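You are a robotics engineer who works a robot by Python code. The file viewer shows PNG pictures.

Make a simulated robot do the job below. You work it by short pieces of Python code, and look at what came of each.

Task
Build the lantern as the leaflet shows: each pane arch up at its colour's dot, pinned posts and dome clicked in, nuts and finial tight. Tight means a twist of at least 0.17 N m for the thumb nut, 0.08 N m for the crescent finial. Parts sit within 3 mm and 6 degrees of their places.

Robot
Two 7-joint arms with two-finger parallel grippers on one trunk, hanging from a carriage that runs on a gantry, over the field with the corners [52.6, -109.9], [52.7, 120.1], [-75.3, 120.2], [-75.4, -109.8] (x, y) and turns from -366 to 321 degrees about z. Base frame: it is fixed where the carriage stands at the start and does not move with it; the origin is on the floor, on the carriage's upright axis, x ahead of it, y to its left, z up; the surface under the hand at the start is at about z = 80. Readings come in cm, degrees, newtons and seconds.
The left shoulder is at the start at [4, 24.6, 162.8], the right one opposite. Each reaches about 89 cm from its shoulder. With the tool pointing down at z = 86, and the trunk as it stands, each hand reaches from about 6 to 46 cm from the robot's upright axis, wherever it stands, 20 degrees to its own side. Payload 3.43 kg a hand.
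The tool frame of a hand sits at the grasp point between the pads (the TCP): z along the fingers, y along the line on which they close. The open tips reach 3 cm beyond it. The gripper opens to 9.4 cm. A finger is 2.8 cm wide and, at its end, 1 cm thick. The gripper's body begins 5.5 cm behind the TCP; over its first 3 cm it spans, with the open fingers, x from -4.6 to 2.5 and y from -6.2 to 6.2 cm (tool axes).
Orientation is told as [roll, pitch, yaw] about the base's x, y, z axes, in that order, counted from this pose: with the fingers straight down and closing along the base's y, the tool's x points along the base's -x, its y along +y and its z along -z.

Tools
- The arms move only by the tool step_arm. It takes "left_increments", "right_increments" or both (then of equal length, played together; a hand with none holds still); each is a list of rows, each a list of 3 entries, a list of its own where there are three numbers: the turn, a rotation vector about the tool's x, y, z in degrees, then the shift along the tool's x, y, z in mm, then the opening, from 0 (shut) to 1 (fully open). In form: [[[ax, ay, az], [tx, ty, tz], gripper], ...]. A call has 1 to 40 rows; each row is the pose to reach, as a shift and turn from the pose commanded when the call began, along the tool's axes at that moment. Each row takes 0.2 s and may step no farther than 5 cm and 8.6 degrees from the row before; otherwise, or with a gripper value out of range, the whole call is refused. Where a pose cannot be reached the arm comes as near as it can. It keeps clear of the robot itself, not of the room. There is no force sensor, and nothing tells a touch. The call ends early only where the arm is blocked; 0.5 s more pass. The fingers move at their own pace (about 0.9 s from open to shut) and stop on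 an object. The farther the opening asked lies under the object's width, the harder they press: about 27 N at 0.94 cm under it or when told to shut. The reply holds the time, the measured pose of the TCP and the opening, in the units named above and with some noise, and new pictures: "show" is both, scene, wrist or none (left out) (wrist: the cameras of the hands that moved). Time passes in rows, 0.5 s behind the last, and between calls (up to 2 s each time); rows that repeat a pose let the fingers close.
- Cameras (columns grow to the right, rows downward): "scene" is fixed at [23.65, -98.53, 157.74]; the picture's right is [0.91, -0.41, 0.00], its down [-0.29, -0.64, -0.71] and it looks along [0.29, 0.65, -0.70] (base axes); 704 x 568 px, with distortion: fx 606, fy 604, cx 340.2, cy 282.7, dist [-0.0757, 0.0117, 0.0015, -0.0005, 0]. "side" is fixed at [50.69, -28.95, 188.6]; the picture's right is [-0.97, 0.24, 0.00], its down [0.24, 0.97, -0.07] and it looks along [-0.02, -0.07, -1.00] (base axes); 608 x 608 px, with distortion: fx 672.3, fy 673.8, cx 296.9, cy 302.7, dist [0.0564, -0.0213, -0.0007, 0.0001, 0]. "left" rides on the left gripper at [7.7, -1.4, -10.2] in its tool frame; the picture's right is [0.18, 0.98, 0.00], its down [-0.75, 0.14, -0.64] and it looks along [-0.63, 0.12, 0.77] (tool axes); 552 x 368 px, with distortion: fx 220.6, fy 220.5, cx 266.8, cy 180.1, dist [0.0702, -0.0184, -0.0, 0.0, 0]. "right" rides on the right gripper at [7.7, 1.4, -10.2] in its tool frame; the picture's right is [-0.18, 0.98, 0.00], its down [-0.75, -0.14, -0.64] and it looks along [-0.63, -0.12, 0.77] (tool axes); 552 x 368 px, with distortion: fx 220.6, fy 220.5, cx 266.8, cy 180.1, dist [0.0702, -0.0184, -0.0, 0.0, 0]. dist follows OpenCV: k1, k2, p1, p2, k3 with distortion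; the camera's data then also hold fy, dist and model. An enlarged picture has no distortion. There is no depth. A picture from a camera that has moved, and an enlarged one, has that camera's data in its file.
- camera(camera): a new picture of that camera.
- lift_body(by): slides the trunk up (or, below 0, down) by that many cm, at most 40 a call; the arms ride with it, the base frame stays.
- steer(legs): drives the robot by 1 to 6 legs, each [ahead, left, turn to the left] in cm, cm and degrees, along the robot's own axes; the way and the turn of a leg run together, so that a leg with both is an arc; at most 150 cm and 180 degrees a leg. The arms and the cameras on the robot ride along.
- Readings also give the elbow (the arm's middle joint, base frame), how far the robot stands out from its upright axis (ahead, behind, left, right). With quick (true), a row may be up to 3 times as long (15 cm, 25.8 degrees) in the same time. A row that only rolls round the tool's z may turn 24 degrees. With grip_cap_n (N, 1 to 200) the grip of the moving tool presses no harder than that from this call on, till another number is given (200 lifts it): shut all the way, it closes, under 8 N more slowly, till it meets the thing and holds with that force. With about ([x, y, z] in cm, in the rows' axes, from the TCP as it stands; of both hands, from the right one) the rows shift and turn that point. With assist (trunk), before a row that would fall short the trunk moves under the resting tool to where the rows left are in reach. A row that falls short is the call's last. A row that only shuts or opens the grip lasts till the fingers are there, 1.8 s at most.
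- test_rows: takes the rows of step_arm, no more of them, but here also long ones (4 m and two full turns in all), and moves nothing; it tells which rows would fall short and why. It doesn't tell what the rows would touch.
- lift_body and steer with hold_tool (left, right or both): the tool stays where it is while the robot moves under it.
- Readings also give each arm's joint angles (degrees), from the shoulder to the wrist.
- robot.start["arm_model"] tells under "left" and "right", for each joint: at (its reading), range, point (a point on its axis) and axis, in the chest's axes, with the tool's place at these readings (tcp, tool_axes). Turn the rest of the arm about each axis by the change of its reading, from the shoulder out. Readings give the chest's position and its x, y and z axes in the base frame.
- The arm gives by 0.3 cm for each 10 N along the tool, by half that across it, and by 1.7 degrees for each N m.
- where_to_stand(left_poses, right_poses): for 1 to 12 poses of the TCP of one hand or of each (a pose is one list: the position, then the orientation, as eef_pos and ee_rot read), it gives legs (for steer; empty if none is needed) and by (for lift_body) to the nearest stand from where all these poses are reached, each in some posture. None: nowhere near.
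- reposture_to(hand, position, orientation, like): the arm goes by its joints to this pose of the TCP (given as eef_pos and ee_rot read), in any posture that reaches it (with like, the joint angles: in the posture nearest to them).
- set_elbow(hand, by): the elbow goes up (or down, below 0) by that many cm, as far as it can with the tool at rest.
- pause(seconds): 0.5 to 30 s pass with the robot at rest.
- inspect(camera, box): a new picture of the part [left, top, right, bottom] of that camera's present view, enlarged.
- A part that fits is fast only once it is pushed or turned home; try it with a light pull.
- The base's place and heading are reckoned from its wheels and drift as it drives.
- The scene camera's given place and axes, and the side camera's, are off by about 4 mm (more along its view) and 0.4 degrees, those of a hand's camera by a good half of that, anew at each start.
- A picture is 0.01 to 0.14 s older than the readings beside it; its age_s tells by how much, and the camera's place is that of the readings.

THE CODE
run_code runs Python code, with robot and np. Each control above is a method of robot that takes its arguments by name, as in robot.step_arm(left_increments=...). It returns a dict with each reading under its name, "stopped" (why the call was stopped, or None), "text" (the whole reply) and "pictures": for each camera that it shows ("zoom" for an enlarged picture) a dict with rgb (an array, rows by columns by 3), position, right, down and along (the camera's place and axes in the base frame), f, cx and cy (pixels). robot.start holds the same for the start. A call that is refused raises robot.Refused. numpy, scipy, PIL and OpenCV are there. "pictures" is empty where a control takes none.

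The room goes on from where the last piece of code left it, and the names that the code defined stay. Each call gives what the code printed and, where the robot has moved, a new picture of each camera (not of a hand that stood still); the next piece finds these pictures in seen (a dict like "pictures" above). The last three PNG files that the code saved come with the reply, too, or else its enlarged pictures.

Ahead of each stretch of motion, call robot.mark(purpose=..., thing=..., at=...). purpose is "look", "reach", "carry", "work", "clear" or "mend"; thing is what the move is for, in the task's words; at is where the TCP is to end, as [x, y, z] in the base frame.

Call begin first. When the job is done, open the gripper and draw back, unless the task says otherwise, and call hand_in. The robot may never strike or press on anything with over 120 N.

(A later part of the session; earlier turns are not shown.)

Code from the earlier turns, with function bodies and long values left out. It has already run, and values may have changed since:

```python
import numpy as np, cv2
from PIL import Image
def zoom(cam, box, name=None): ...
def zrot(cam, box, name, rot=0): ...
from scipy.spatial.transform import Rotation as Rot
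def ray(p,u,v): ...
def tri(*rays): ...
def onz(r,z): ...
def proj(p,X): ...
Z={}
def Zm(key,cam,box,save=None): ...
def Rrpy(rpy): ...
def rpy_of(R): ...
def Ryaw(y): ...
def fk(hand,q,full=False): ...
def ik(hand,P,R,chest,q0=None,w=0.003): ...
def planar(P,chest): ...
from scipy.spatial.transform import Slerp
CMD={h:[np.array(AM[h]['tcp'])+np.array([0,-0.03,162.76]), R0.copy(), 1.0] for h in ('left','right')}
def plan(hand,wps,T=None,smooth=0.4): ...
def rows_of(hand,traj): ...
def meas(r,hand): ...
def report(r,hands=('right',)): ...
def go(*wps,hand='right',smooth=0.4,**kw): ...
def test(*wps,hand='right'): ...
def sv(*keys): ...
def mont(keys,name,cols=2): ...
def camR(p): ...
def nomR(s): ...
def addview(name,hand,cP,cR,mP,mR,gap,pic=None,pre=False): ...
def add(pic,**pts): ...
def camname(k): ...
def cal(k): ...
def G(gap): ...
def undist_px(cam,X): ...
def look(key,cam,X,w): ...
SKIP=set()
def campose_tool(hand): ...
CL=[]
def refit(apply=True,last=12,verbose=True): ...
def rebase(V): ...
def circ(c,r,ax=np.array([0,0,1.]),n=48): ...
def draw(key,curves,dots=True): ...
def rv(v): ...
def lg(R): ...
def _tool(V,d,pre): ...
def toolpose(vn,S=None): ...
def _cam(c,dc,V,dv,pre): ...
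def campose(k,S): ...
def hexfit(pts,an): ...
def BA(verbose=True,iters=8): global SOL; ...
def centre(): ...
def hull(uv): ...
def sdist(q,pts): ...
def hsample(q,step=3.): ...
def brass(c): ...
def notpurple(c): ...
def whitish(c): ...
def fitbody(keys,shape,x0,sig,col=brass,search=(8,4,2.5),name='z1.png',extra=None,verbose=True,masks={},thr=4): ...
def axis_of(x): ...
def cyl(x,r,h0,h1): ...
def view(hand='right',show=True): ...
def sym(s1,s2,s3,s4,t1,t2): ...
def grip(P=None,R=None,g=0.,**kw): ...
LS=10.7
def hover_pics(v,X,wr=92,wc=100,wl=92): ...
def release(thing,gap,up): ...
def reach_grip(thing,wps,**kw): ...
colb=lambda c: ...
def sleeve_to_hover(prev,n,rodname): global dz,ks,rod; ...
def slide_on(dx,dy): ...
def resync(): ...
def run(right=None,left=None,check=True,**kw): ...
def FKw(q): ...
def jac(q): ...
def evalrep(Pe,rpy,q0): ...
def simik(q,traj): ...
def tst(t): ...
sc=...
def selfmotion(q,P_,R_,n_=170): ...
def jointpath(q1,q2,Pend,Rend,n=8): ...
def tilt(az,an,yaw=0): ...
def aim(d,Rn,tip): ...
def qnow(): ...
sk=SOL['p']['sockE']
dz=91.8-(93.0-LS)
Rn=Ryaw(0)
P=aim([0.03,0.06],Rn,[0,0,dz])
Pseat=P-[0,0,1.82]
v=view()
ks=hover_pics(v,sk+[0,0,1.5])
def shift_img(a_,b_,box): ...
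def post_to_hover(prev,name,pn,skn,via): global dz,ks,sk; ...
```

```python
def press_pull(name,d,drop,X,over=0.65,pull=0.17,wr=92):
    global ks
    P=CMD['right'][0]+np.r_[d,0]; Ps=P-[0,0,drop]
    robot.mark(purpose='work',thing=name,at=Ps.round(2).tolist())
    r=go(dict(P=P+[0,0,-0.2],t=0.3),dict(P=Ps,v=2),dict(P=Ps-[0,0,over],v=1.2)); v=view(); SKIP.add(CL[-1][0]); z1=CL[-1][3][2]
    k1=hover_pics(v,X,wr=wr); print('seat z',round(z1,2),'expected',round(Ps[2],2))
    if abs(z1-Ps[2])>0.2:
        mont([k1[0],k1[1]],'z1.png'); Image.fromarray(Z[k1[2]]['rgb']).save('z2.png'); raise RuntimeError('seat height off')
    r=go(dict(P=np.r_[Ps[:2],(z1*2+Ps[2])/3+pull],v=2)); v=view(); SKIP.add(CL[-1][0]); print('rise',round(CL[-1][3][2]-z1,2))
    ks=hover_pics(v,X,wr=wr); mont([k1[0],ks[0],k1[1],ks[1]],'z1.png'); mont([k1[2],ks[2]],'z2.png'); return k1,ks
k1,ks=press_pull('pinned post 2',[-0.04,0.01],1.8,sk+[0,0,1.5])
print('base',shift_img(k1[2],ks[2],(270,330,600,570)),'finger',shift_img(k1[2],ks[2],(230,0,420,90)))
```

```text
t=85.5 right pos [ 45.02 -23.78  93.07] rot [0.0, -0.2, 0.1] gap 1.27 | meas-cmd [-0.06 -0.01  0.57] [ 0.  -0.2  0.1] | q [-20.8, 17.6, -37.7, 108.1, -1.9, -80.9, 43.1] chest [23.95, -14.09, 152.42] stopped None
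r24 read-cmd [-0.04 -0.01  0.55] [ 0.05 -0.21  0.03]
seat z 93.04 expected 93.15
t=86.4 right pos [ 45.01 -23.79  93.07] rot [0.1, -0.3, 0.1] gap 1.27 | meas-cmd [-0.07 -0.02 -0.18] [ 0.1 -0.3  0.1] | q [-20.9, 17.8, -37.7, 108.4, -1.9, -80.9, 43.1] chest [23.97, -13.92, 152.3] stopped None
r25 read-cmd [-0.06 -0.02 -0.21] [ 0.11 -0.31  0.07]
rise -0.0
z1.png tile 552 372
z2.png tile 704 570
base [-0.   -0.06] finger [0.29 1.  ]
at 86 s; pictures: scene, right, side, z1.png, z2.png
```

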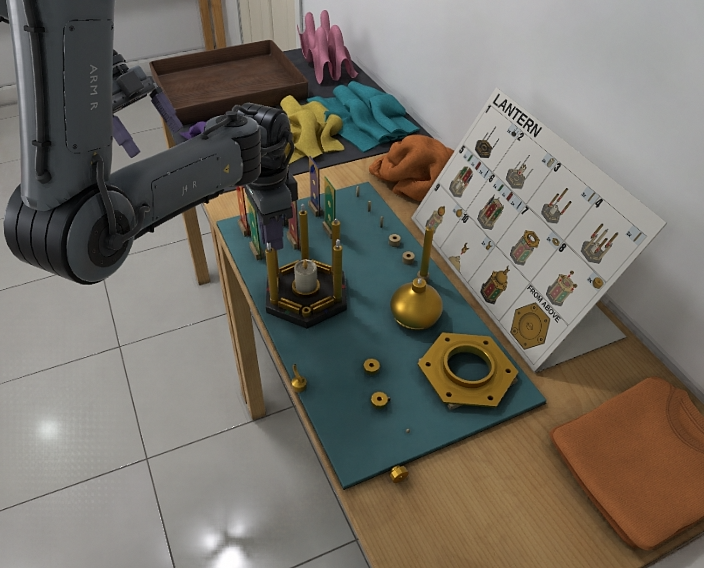

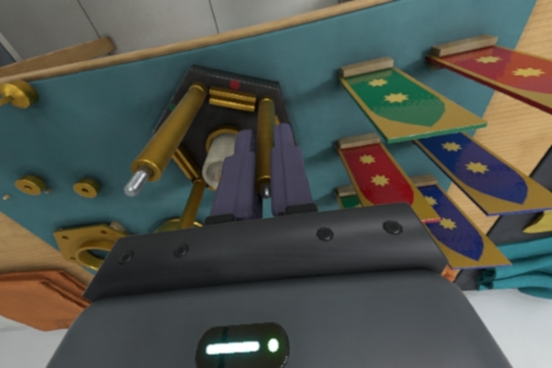

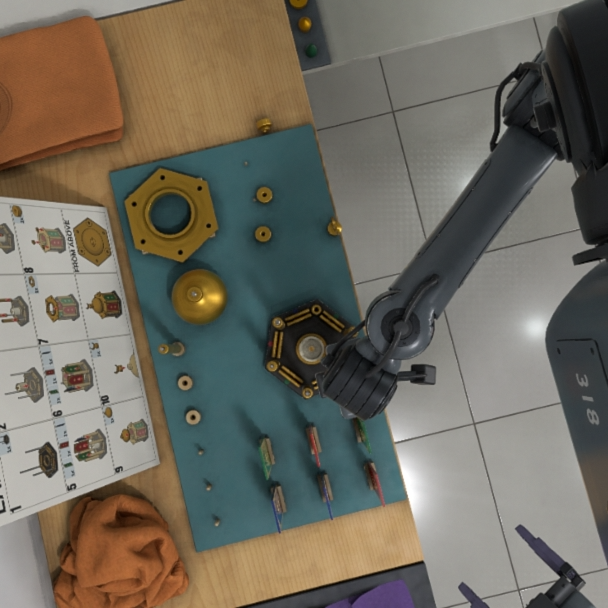

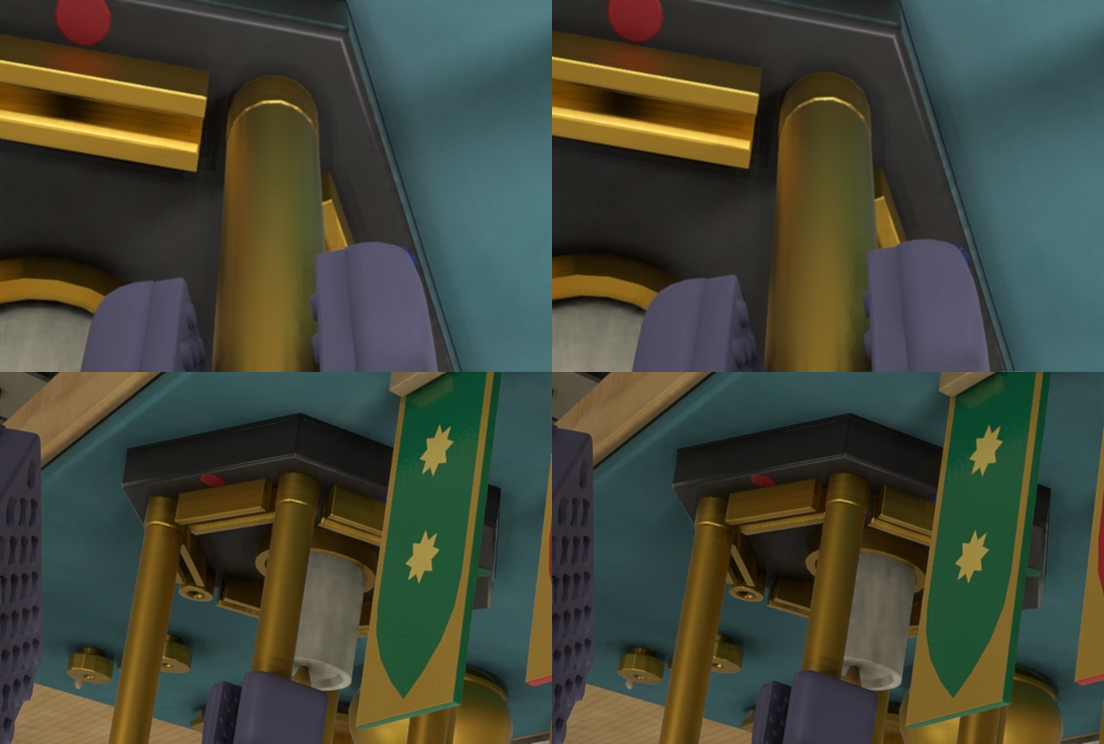

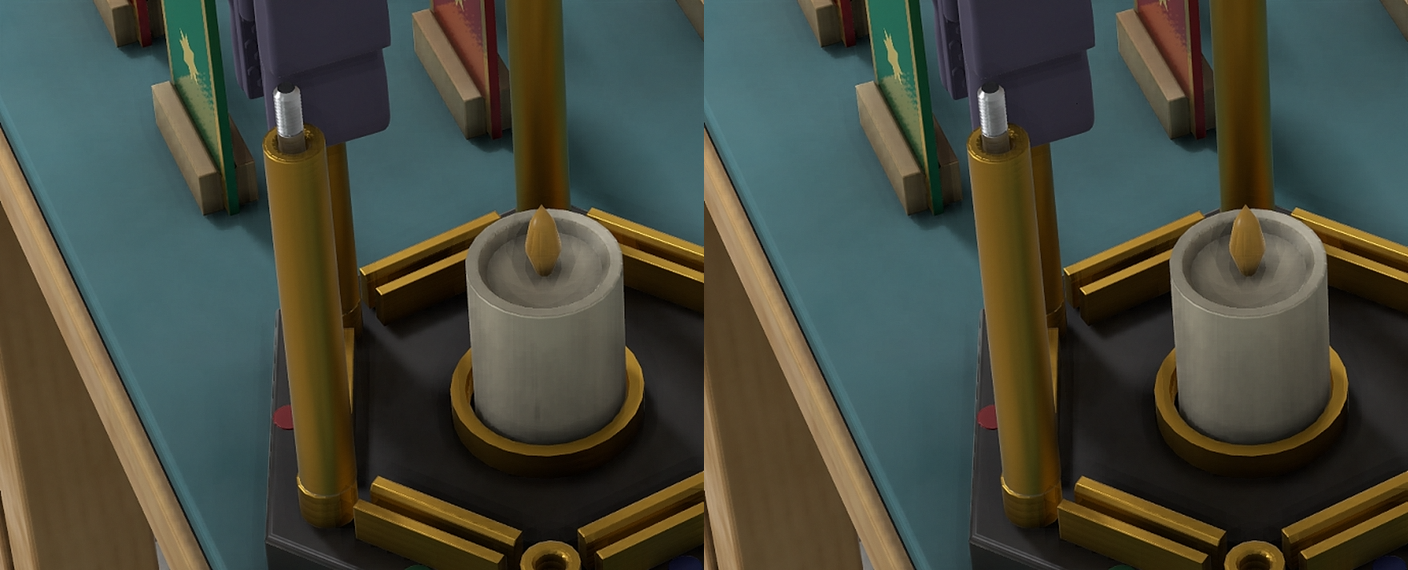

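```python
refit()
x=post_to_hover('pinned post 2','pinned post 3','po1s','sockS',lambda Pg,H:[dict(P=Pg+[0,0,6],v=14),dict(P=[64,-35,101.8]),dict(P=[55,-38,101.8]),dict(P=[49,-37.6,101.0]),dict(P=np.r_[H[:2],99],v=14)])
```

```text
off [-0.008  0.022 -0.011  0.009 -0.035  0.011]
[[-0.01 -0.04 -0.01  0.25 -0.18  0.01]
 [ 0.03 -0.02  0.03 -0.05  0.13  0.03]
 [ 0.01 -0.02 -0.02  0.04  0.07 -0.  ]
 [-0.06 -0.08  0.02 -0.03  0.09 -0.03]
 [ 0.    0.06 -0.06  0.02 -0.11  0.06]
 [-0.05  0.04  0.03 -0.   -0.17 -0.  ]]
t=87.3 right pos [ 45.09 -23.9   93.22] rot [0.0, -0.2, 0.1] gap 3.4 | meas-cmd [ 0.02 -0.15 -0.02] [-0.01 -0.16  0.09] | q [-21.0, 17.8, -37.7, 108.5, -1.8, -81.1, 43.1] chest [23.95, -13.94, 152.34] stopped None
t=91.3 right pos [ 69.64 -33.67  91.85] rot [0.0, -0.2, 0.1] gap 1.28 | meas-cmd [ 0.04 -0.05  0.05] [-0.01 -0.16  0.09] | q [5.7, 0.0, -6.4, 76.3, -4.8, -81.8, 11.3] chest [23.95, -13.95, 152.33] stopped None
r26 read-cmd [ 0.04 -0.06  0.02] [ 0.02 -0.1   0.02]
[-33.   7.  -9. 115.  -6. -82.  18.]
t=94.6 right pos [ 46.8  -34.49  94.91] rot [0.0, -0.2, 0.1] gap 1.27 | meas-cmd [-0.01 -0.14 -0.04] [-0.01 -0.16  0.09] | q [-32.8, 7.3, -9.0, 115.2, -7.5, -81.4, 19.1] chest [23.95, -13.95, 152.29] stopped None
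r27 read-cmd [-0.01 -0.17  0.01] [ 0.01 -0.13 -0.  ]
fit [ 46.818 -34.404  85.375  -0.142  -0.097] delta [-0.017  0.028 -0.076 -0.142 -0.097] inl {'r27_a': 61, 'l27_a': 49, 'c27_a': 107}
[-0.005  0.056 -1.827]
at 95 s; pictures: scene, right, side, z1.png
```

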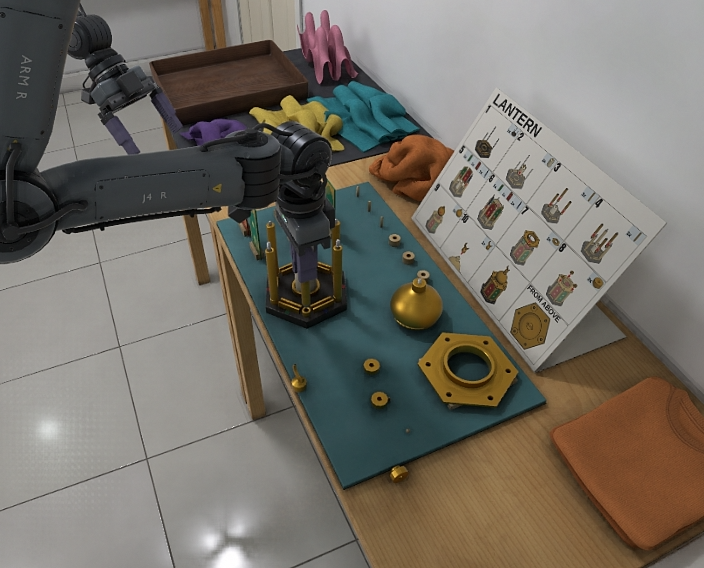

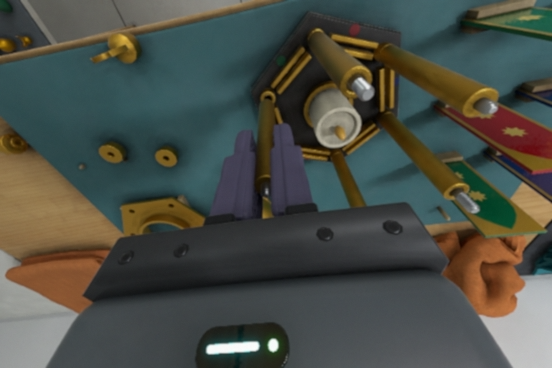

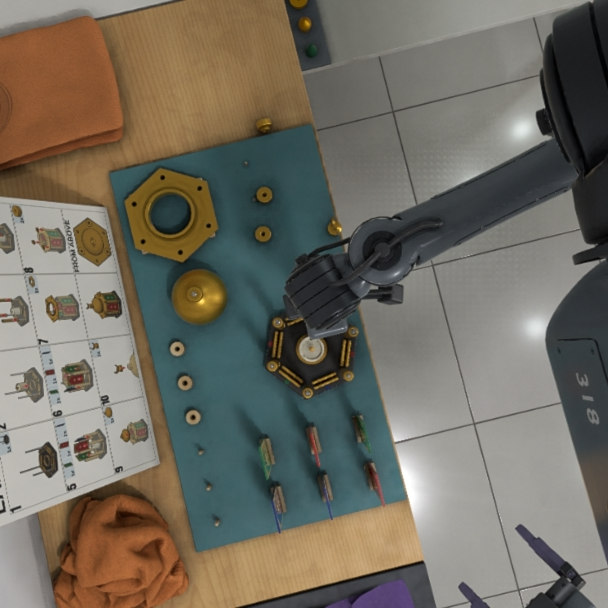

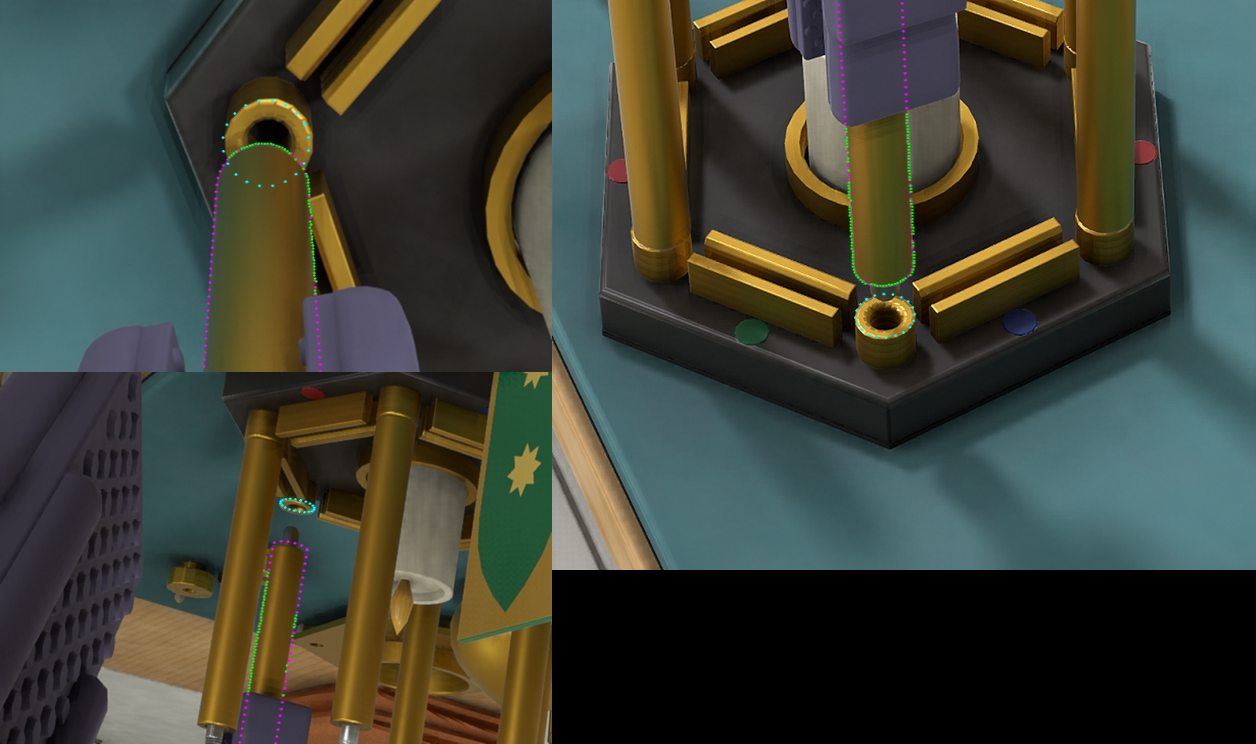

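```python
k1,ks=press_pull('pinned post 3',[0.03,0.1],1.83,sk+[0,0,1.5])
print('base',shift_img(k1[2],ks[2],(50,200,280,420)),'finger',shift_img(k1[2],ks[2],(230,0,420,110)))
```

```text
t=96.9 right pos [ 46.8  -34.37  93.13] rot [0.0, -0.1, 0.1] gap 1.28 | meas-cmd [-0.04 -0.12  0.66] [-0.01 -0.06  0.09] | q [-31.6, 8.0, -10.3, 111.5, -6.8, -78.8, 19.7] chest [23.92, -14.12, 152.29] stopped None
r28 read-cmd [-0.06 -0.15  0.65] [-0.03 -0.07  0.02]
seat z 93.12 expected 93.12
t=98.0 right pos [ 46.79 -34.35  93.13] rot [-0.1, -0.2, 0.0] gap 1.27 | meas-cmd [-0.05 -0.1  -0.16] [-0.11 -0.16 -0.01] | q [-31.7, 8.2, -10.4, 111.7, -6.6, -78.8, 19.9] chest [23.95, -14.08, 152.24] stopped None
r29 read-cmd [-0.11 -0.1  -0.16] [-0.11 -0.18 -0.1 ]
rise 0.01
z1.png tile 552 372
z2.png tile 704 570
base [0.08 0.31] finger [0.02 0.08]
at 98 s; pictures: scene, right, side, z1.png, z2.png
```

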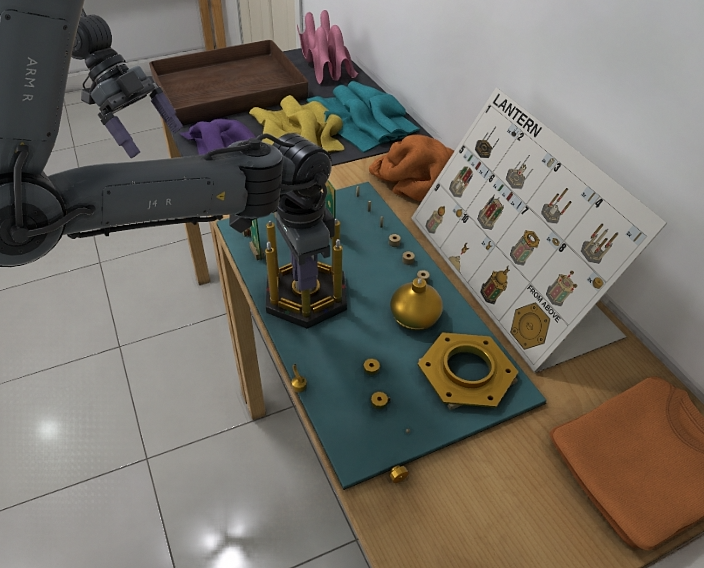

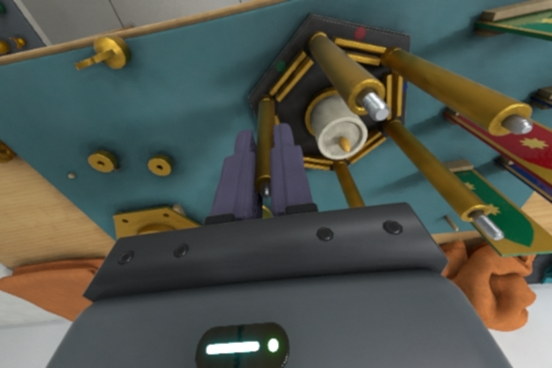

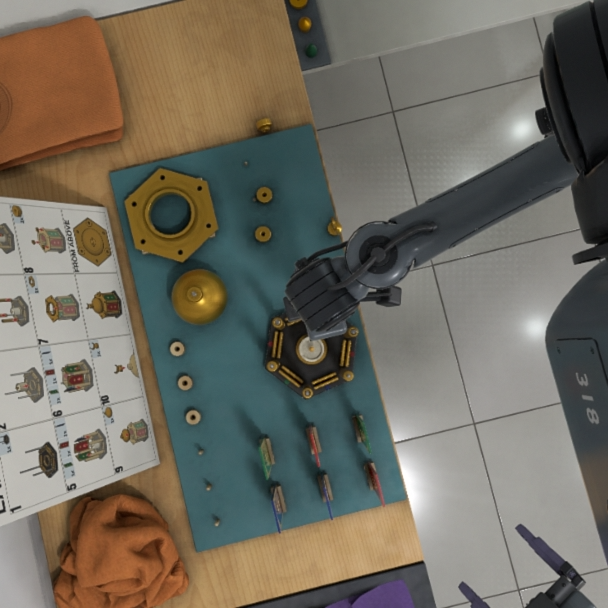

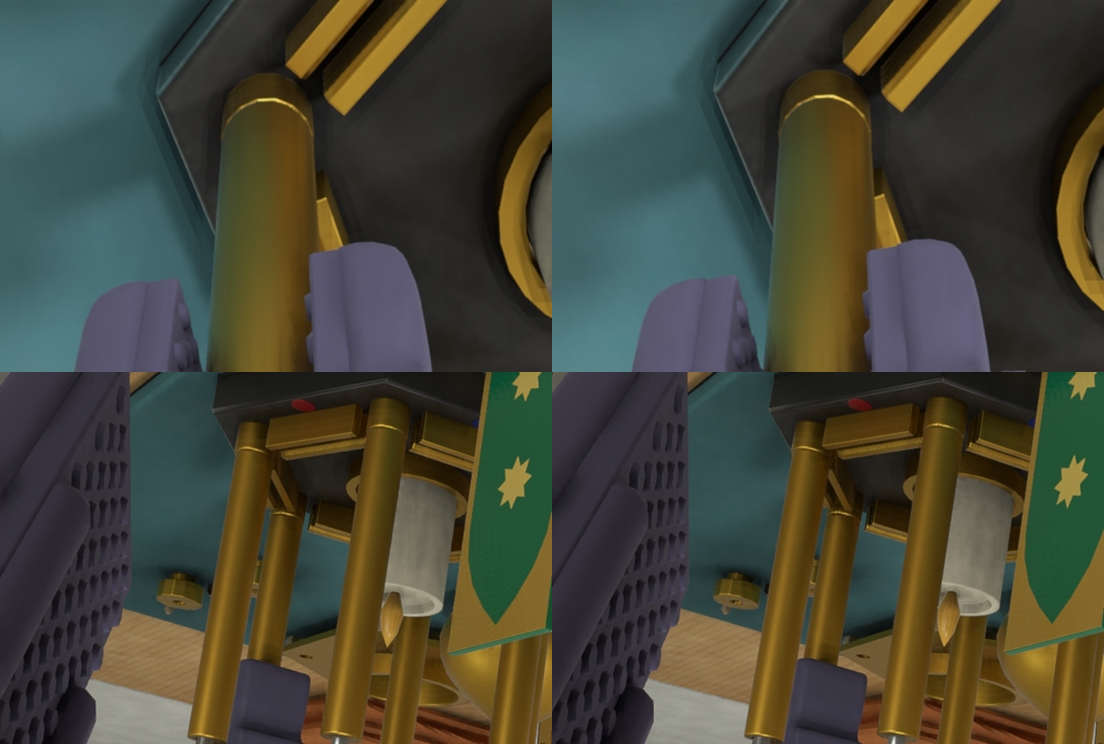

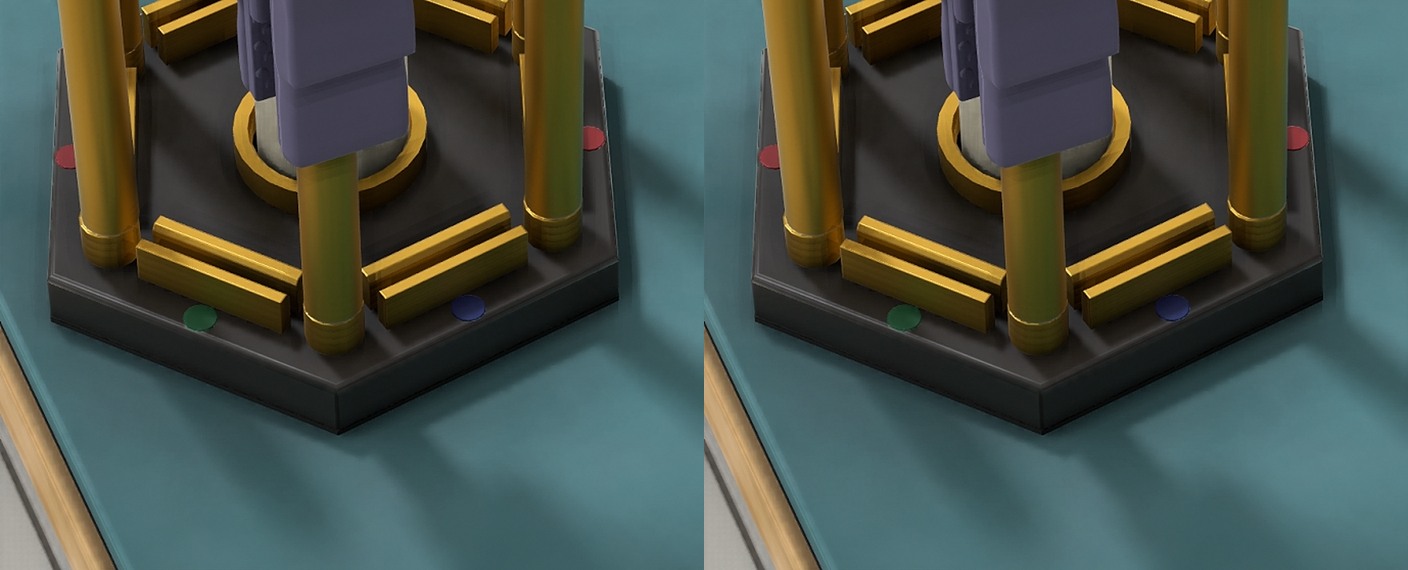

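```python
PC={'G1a':[('c_pa',153,221),('s_pa',478,232)],'G1b':[('c_pa',191,277),('s_pa',449,112)],
'R2a':[('c_pa',94,116),('s_pa',528,433)],'R2b':[('c_pa',129,177),('s_pa',498,310)],
'G3a':[('c_pa',517,128),('s_pa',85,332)],'G3b':[('c_pa',564,191),('s_pa',56,209)],
'B3a':[('c_pa',446,31),('s_pa',133,532)],'B3b':[('c_pa',489,92),('s_pa',104,409)]}
for k,o in PC.items(): print(k,tri(*[ray(cal(z),u,v) for z,u,v in o])[0])
def pane(x,w,h,t,z0=None):
    # x: top centre xyz, yaw of the width direction, lean about width axis, lean in plane
    R=rv([0,0,x[3]])@rv([x[4],x[5],0]); z0=-h if z0 is None else z0
    return np.array([x[:3]+R@[a_*w/2,b_*t/2,c_] for a_ in(-1,1) for b_ in(-1,1) for c_ in (0,z0)])
Zm('s_p1','side',[325,405,425,505]); Zm('s_p2','side',[245,420,345,535])
look('l_p1','left',[45,-12,88],110); look('l_p2','left',[55,-9,88],110)
anyc=lambda c:np.ones(c.shape[:-1],bool)
x=fitbody(['l_p1','r0_pa','c_pa','s_p1'],lambda x:[pane(x,x[6],11.6,x[7])],[44.62,-14.8,92.75,90,0,0,4.5,0.3],[.2,.2,.2,1,.5,.5,.2,.05],col=anyc,search=(5,3,2))
```

```text
G1a [ 44.584 -12.478  92.622]
G1b [ 44.607 -17.076  93.226]
R2a [44.574 -4.957 92.608]
R2b [44.568 -9.568 92.726]
G3a [ 59.566 -12.37   92.612]
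G3b [ 59.555 -16.996  92.674]
B3a [59.55  -4.93  92.642]
B3b [59.563 -9.468 92.489]
fit [ 44.575 -14.815  92.725  90.215  -0.645   0.732   4.469   0.178] delta [-0.045 -0.015 -0.025  0.215 -0.645  0.732 -0.031 -0.122] inl {'l_p1': 214, 'r0_pa': 58, 'c_pa': 103, 's_p1': 138}
at 98 s; pictures: z1.png
```

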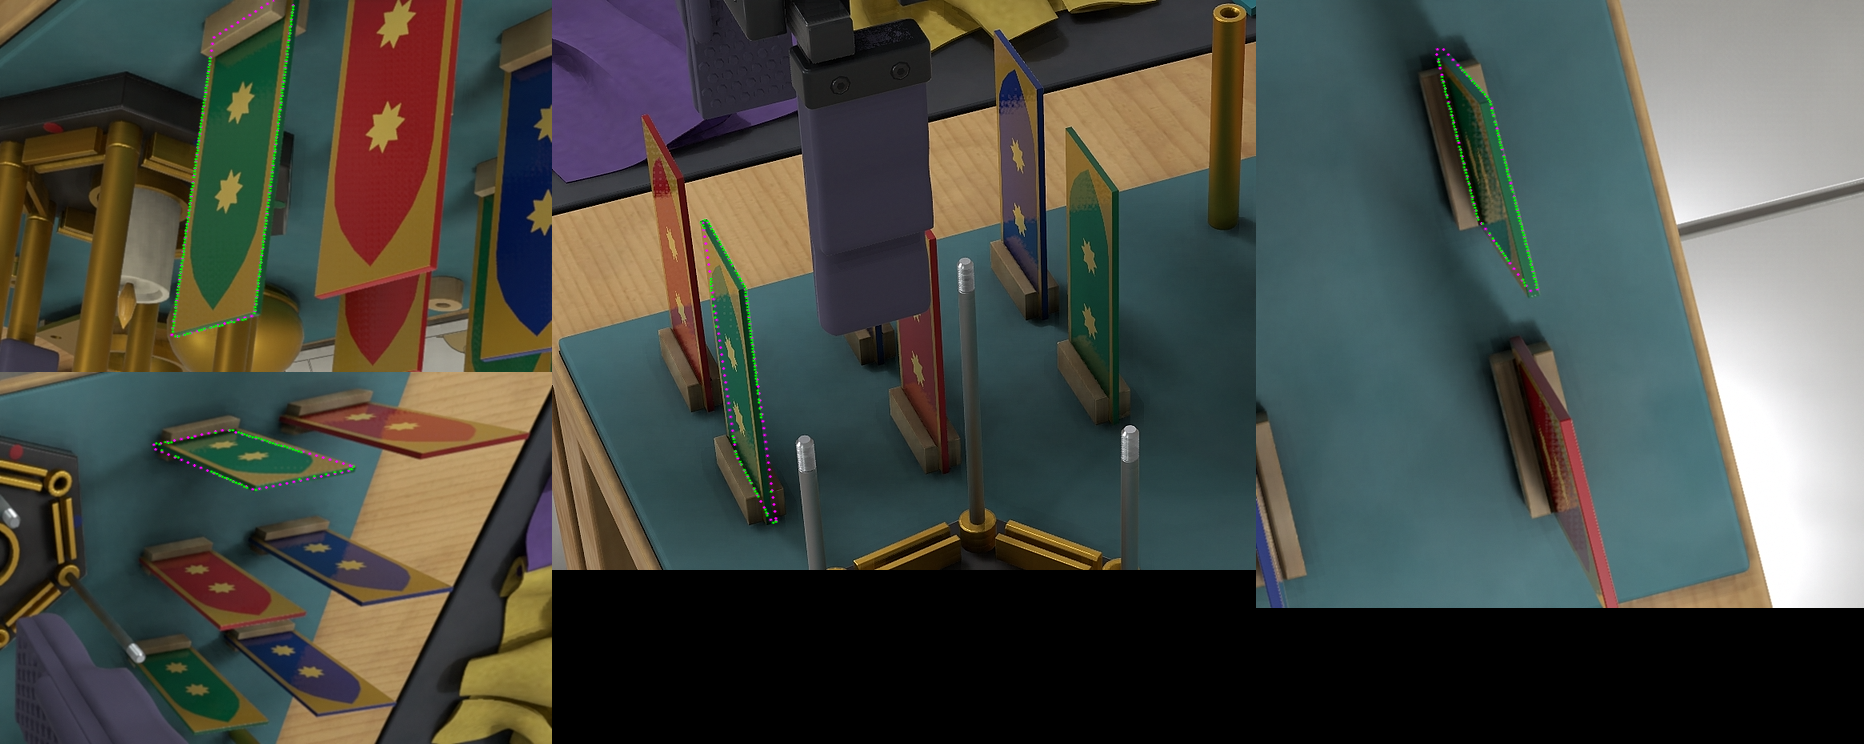

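```python
PANE={}
Zm('r0p','right',[385,15,550,160]) if False else None
for n,(px,py) in dict(R2=(44.58,-7.25),G1=(44.58,-14.75),B2=(52.07,-7.25),R1=(52.07,-14.75),B3=(59.56,-7.25),G3=(59.56,-14.75)).items():
    look('s_'+n,'side',[px,py,90],100)
    keys=['s_'+n,'c_pa','r0_pa']+(['l_p1'] if n in('R2','G1') else [])
    x=fitbody(keys,lambda x:[pane(x,x[6],11.65,0.3)],[px,py,92.62,90,0,0,4.55],[.1,.1,.1,.3,.05,.05,.05],col=anyc,search=(3,2),name='z1.png' if n=='R2' else None)
    PANE[n]=x
Zm('l_p3','left',[255,55,375,195]); Image.fromarray(Z['l_p3']['rgb'][::-1,::-1]).save('z2.png')
```

```text
fit [44.57  -7.151 92.715 89.776 -0.223  0.202  4.541] delta [-0.01   0.099  0.095 -0.224 -0.223  0.202 -0.009] inl {'s_R2': 143, 'c_pa': 142, 'r0_pa': 89, 'l_p1': 218}
fit [ 44.583 -14.692  92.552  89.687  -0.192   0.014   4.487] delta [ 0.003  0.058 -0.068 -0.313 -0.192  0.014 -0.063] inl {'s_G1': 105, 'c_pa': 154, 'r0_pa': 57, 'l_p1': 163}
fit [52.065 -7.26  92.679 90.241 -0.039 -0.005  4.429] delta [-0.005 -0.01   0.059  0.241 -0.039 -0.005 -0.121] inl {'s_B2': 160, 'c_pa': 19, 'r0_pa': 116}
fit [ 52.08  -14.669  92.635  90.219  -0.029  -0.002   4.5  ] delta [ 0.01   0.081  0.015  0.219 -0.029 -0.002 -0.05 ] inl {'s_R1': 160, 'c_pa': 106, 'r0_pa': 68}
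fit [59.527 -7.236 92.717 89.981 -0.04   0.184  4.449] delta [-0.033  0.014  0.097 -0.019 -0.04   0.184 -0.101] inl {'s_B3': 148, 'c_pa': 146, 'r0_pa': 97}
fit [ 59.576 -14.646  92.571  90.017  -0.017   0.013   4.542] delta [ 0.016  0.104 -0.049  0.017 -0.017  0.013 -0.008] inl {'s_G3': 146, 'c_pa': 147, 'r0_pa': 70}
at 98 s; pictures: z1.png, z2.png
```

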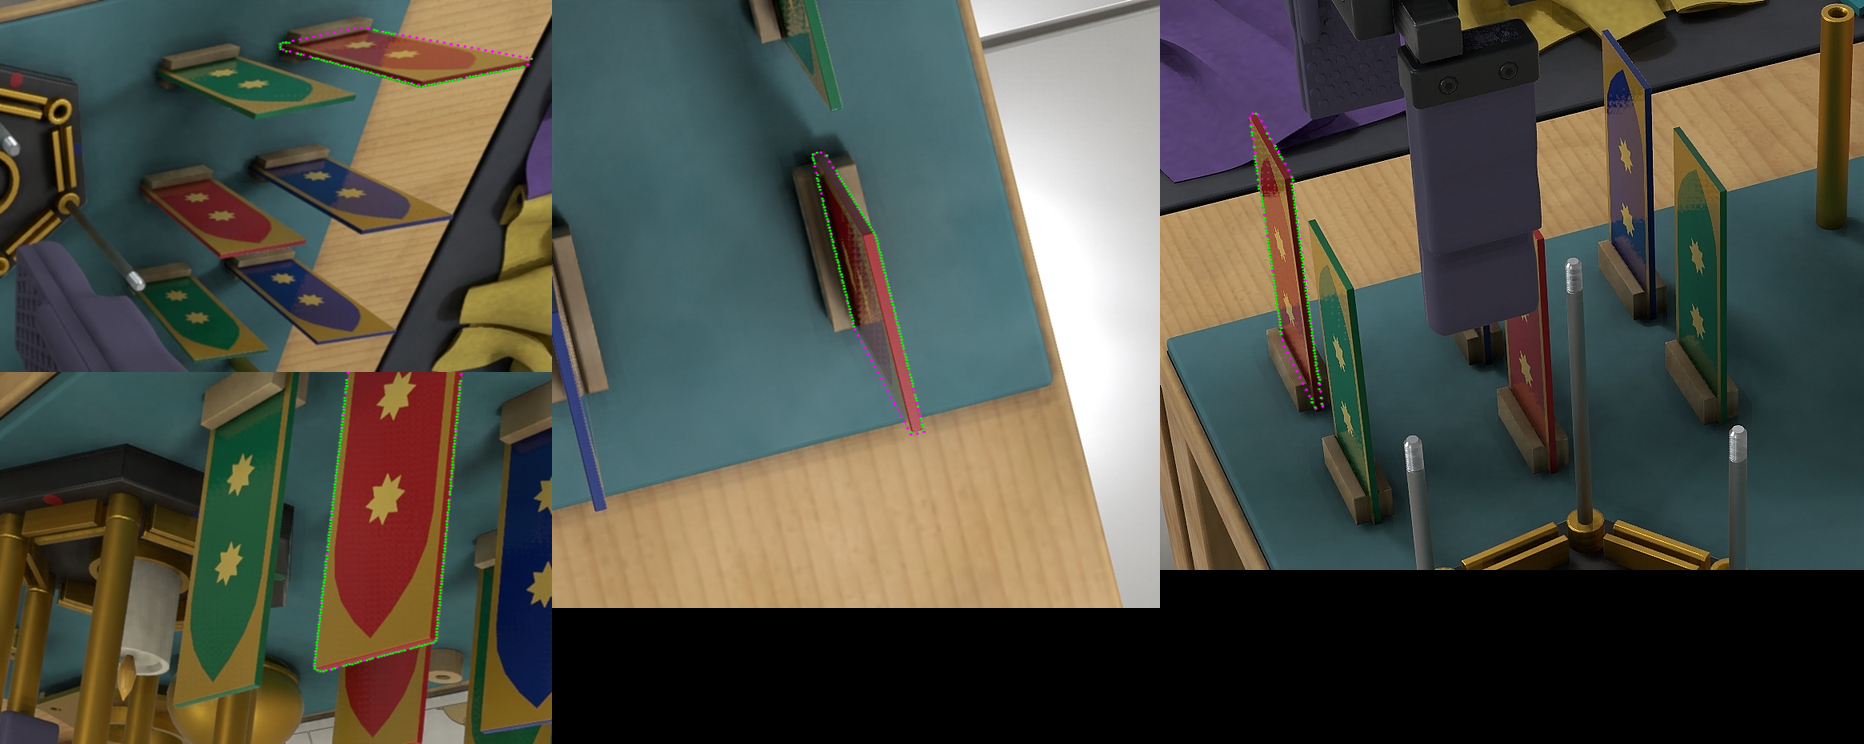

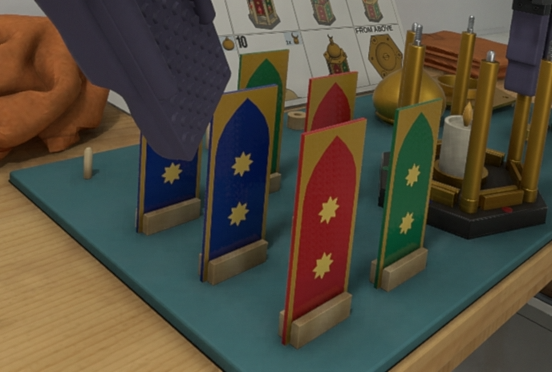

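```python
refit(verbose=False)
PP=dict(R2=(44.58,-7.19),G1=(44.58,-14.69),B2=(52.07,-7.21),R1=(52.07,-14.68),B3=(59.55,-7.2),G3=(59.56,-14.67))
def corner(i):
    c,rad,an=SOL['hex'][0]; w=c+6.19*np.exp(1j*np.radians(an+60*i)); return np.array([w.real,w.imag])
print([corner(i).round(2) for i in range(6)])
def slot(i): return (corner(i)+corner(i+1))/2, SOL['hex'][0][2]+60*i+30
def posts(d): return [cyl(np.r_[corner(i)+d[:2],82.6+d[2],0,0],0.7,0,94.26-82.6) for i in range(6)]
def refineview(v,keys,name=None,shape=posts):
    SOL['v'][v]=np.zeros(6)
    d=fitbody(keys,shape,[0,0,0],[.1,.1,.1],col=colb,search=(6,3,2),name=name,verbose=False); SOL['v'][v][:3]=-d
    print('view shift',-d,' true-cmd',(toolpose(v)[0]-CMD['right'][0]).round(2))
DZP=91.6-80.98
def pane_to_hover(prev,gap0,name,pn,i,yaw):
    global ks,sc,Rs
    release(prev,gap0,8); P,R,_=CMD['right']; Pg=np.r_[PP[pn],91.6]; Rg=Ryaw(90)
    wps=[dict(P=np.r_[P[:2],100.8],v=16),dict(P=np.r_[Pg[:2],100.],R=Rg,g=G(2.4)),dict(P=np.r_[Pg[:2],96.5],v=14),dict(P=Pg,v=10)]
    print('pick q',simik(qnow(),plan('right',wps))[-1].round(0))
    r=reach_grip(name,wps); v=view(); assert 0.05<r['right_finger_gap']<0.5
    sc,an=slot(i); Rs=Ryaw(an-90+180*round((yaw-(an-90))/180)); H=np.r_[sc,94.95+DZP]
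    robot.mark(purpose='carry',thing=name,at=np.r_[sc,82.5+DZP].round(2).tolist())
    Rm=Slerp([0,1],Rot.from_matrix(np.array([Rg,Rs])))(0.4).as_matrix(); d=(H-Pg)[:2]; d/=np.linalg.norm(d)
    wps=[dict(P=Pg+[0,0,2.5],v=7),dict(P=Pg+[0,0,13.3],R=Rm,v=20),dict(P=np.r_[Pg[:2]+3*d,108.3]),dict(P=np.r_[sc,108.3],R=Rs),dict(P=H+[0,0,1.2],v=8),dict(P=H,v=4)]
    print('hover q',simik(qnow(),plan('right',wps))[-1].round(0))
    r=go(*wps); return pane_check()
def pane_check(zb=94.95):
    global ks
    v=view(); ks=hover_pics(v,np.r_[sc,zb+1],wr=130); look(v+'_w','right',np.r_[sc,zb-2],300)
    refineview(v,[v+'_a',v+'_w'],name='z2.png'); Pv,Rv=toolpose(v); yaw=rpy_of(Rv)[2]
    def sh(x):
        R=rv([0,0,x[3]])@rv([x[4],x[5],0]); return [np.array([x[:3]+R@[a_*2.25,b_*.15,c_] for a_ in(-1,1) for b_ in(-1,1) for c_ in (0,11.65)])]
    tg=np.array([np.r_[sc,zb]+Rs@[a_,b_,0] for a_ in(-2.25,2.25) for b_ in(-.15,.15)])
    x=fitbody(ks,sh,[*(Pv+Rv@[0,0,DZP]),yaw,0,0],[.15,.15,.1,.3,.3,.5],col=lambda c:~((c[...,2]>c[...,1]*1.1)&(c[...,0]>c[...,1]*0.98)&(c[...,2]<c[...,1]*1.6)&(c[...,0]<c[...,2])),search=(6,3,2),extra=[tg])
    d=sc-x[:2]; print('correction',d.round(3),'tool x,y',(Rs.T@np.r_[d,0])[:2].round(3),'yaw',round(rpy_of(Rs)[2]-x[3],2)); return x
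x=pane_to_hover('pinned post 3',3.0,'green pane 1','G1',0,129)
```

```text
[array([ 42.9 , -29.56]), array([ 46.81, -34.36]), array([ 52.92, -33.38]), array([ 55.13, -27.6 ]), array([ 51.22, -22.79]), array([ 45.11, -23.77])]
t=99.2 right pos [ 46.87 -34.26  93.2 ] rot [0.0, -0.2, 0.0] gap 2.98 | meas-cmd [ 0.02  0.01 -0.09] [-0.01 -0.12 -0.01] | q [-31.7, 8.2, -10.5, 111.8, -6.6, -79.0, 19.9] chest [23.95, -14.07, 152.27] stopped None
pick q [ -4.  14. -53.  96. -33. -81.  -3.]
t=104.3 right pos [ 44.55 -14.73  91.45] rot [0.2, 0.0, 89.8] gap 0.66 | meas-cmd [-0.03 -0.04 -0.15] [ 0.   0.2 -0.2] | q [-4.7, 13.8, -52.6, 96.0, -31.4, -81.0, -4.8] chest [23.95, -14.07, 152.27] stopped None
r30 read-cmd [-0.07 -0.01 -0.17] [-0.06  0.22 -0.23]
Traceback (most recent call last):
  File "code64", line 35, in <module>
    x=pane_to_hover('pinned post 3',3.0,'green pane 1','G1',0,129)
  File "code64", line 19, in pane_to_hover
    r=reach_grip(name,wps); v=view(); assert 0.05<r['right_finger_gap']<0.5
                                             ^^^^^^^^^^^^^^^^^^^^^^^^^^^^^^
AssertionError
at 104 s; pictures: scene, right, side
```

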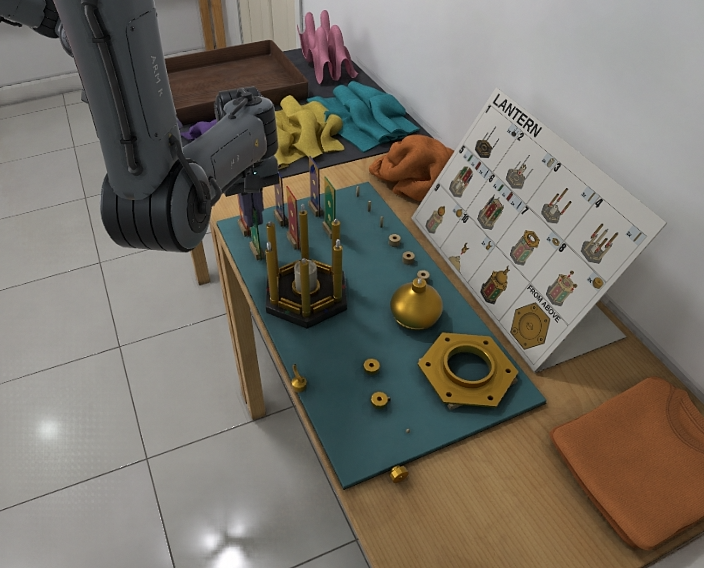

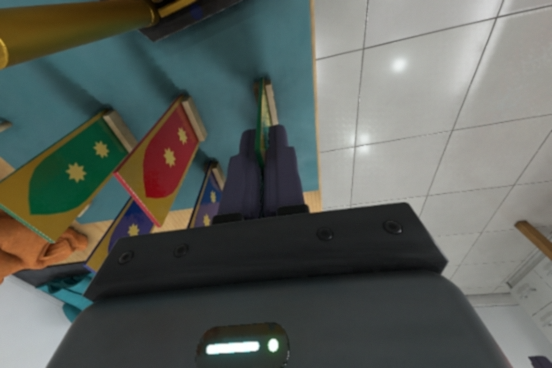

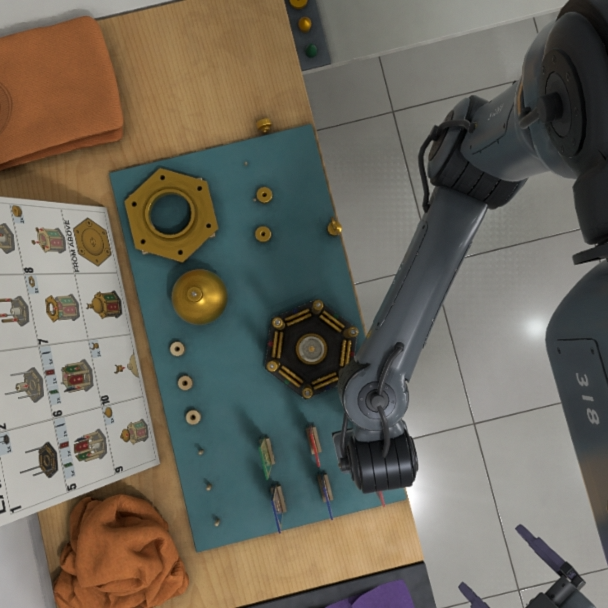

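```python
look('tmp','right',[44.58,-14.69,89],120); look('tmp2','left',[44.58,-14.69,90],92); mont(['tmp','tmp2'],'z1.png')
def pane_wps(Pg,i,yaw):
    global sc,Rs
    Rg=Ryaw(90); sc,an=slot(i); Rs=Ryaw(an-90+180*round((yaw-(an-90))/180)); H=np.r_[sc,94.95+DZP]
    Rm=Slerp([0,1],Rot.from_matrix(np.array([Rg,Rs])))(0.4).as_matrix(); d=(H-Pg)[:2]; d/=np.linalg.norm(d)
    return [dict(P=Pg+[0,0,2.5],v=7),dict(P=Pg+[0,0,13.3],R=Rm,v=20),dict(P=np.r_[Pg[:2]+3*d,108.3]),dict(P=np.r_[sc,108.3],R=Rs),dict(P=H+[0,0,1.2],v=8),dict(P=H,v=4)]
wps=pane_wps(CMD['right'][0],0,129); t=plan('right',wps+[dict(P=np.r_[sc,93.1],v=9)]); print(simik(qnow(),t)[::2].round(0)); print(tst(t))
```

```text
z1.png tile 552 372
[[  -5.   14.  -52.   97.  -32.  -82.   -5.]
 [  -9.   12.  -47.  103.  -36.  -87.   -8.]
 [ -18.    4.  -37.  114.  -44. -100.  -22.]
 [ -27.   -2.  -26.  127.  -45. -109.  -42.]
 [ -35.   -7.   -9.  135.  -45. -105.  -73.]
 [ -37.  -11.    2.  136.  -44. -101.  -94.]
 [ -37.   -7.    1.  132.  -45.  -97.  -90.]
 [ -35.   -1.   -1.  127.  -46.  -92.  -83.]
 [ -33.    7.   -6.  121.  -45.  -86.  -75.]
 [ -29.   16.  -13.  114.  -41.  -80.  -69.]
 [ -27.   19.  -17.  111.  -38.  -77.  -68.]]
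every row is in reach
at 104 s; pictures: scene, side, z1.png
```

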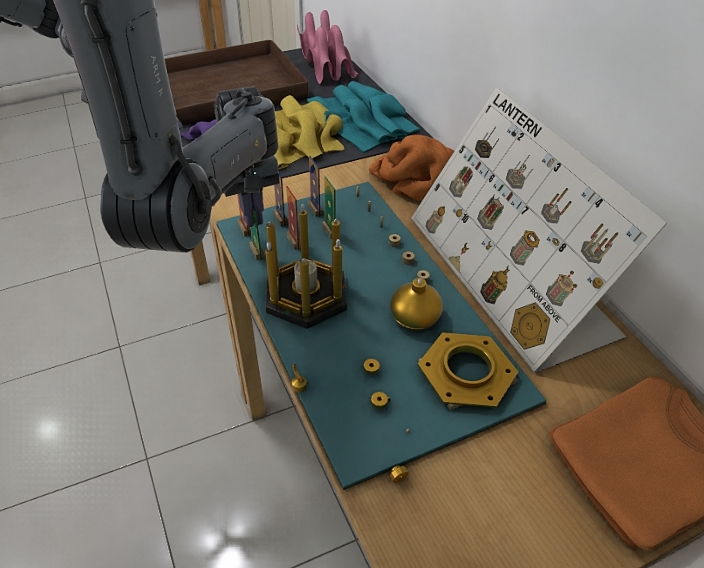

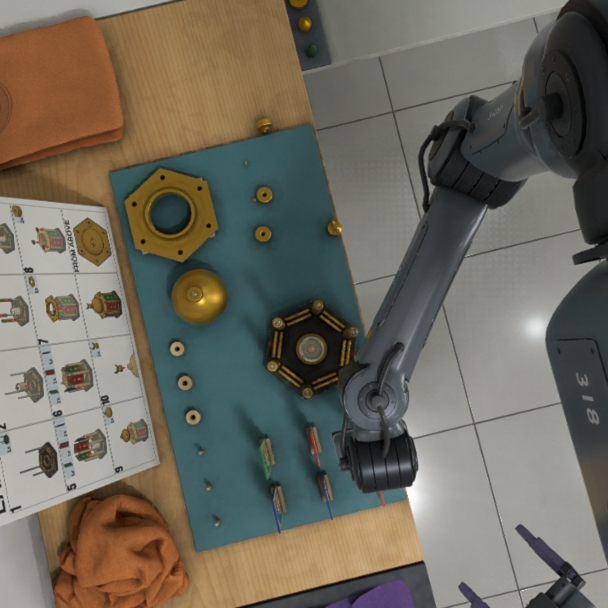

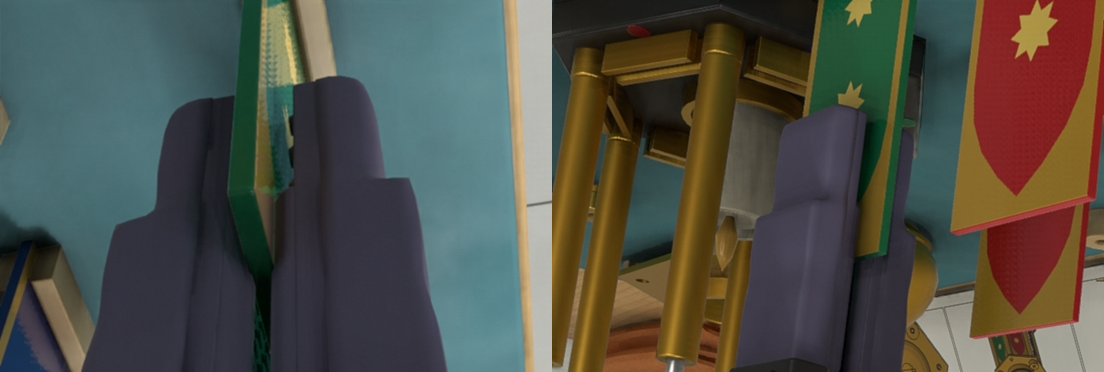

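```python
robot.mark(purpose='carry',thing='green pane 1',at=np.r_[sc,82.5+DZP].round(2).tolist())
r=go(*wps); x=pane_check()
```

```text
t=107.5 right pos [ 44.73 -32.08 105.46] rot [0.1, 0.1, 129.2] gap 0.66 | meas-cmd [-0.13 -0.12 -0.11] [-0.14  0.01  0.1 ] | q [-37.2, -5.7, -0.6, 133.4, -40.2, -97.8, -92.1] chest [23.95, -14.07, 152.27] stopped None
r31 read-cmd [-0.12 -0.08 -0.14] [-0.2  -0.01  0.03]
view shift [ 0.041 -0.062  0.022]  true-cmd [-0.02 -0.1  -0.05]
fit [ 44.776 -32.052  94.793 129.985   0.007  -0.596] delta [-0.064  0.043 -0.108  0.853  0.007 -0.596] inl {'r31_a': 107, 'l31_a': 58, 'c31_a': 171}
correction [0.08  0.095] tool x,y [-0.023 -0.122] yaw -0.89
at 108 s; pictures: scene, right, side, z2.png, z1.png
```

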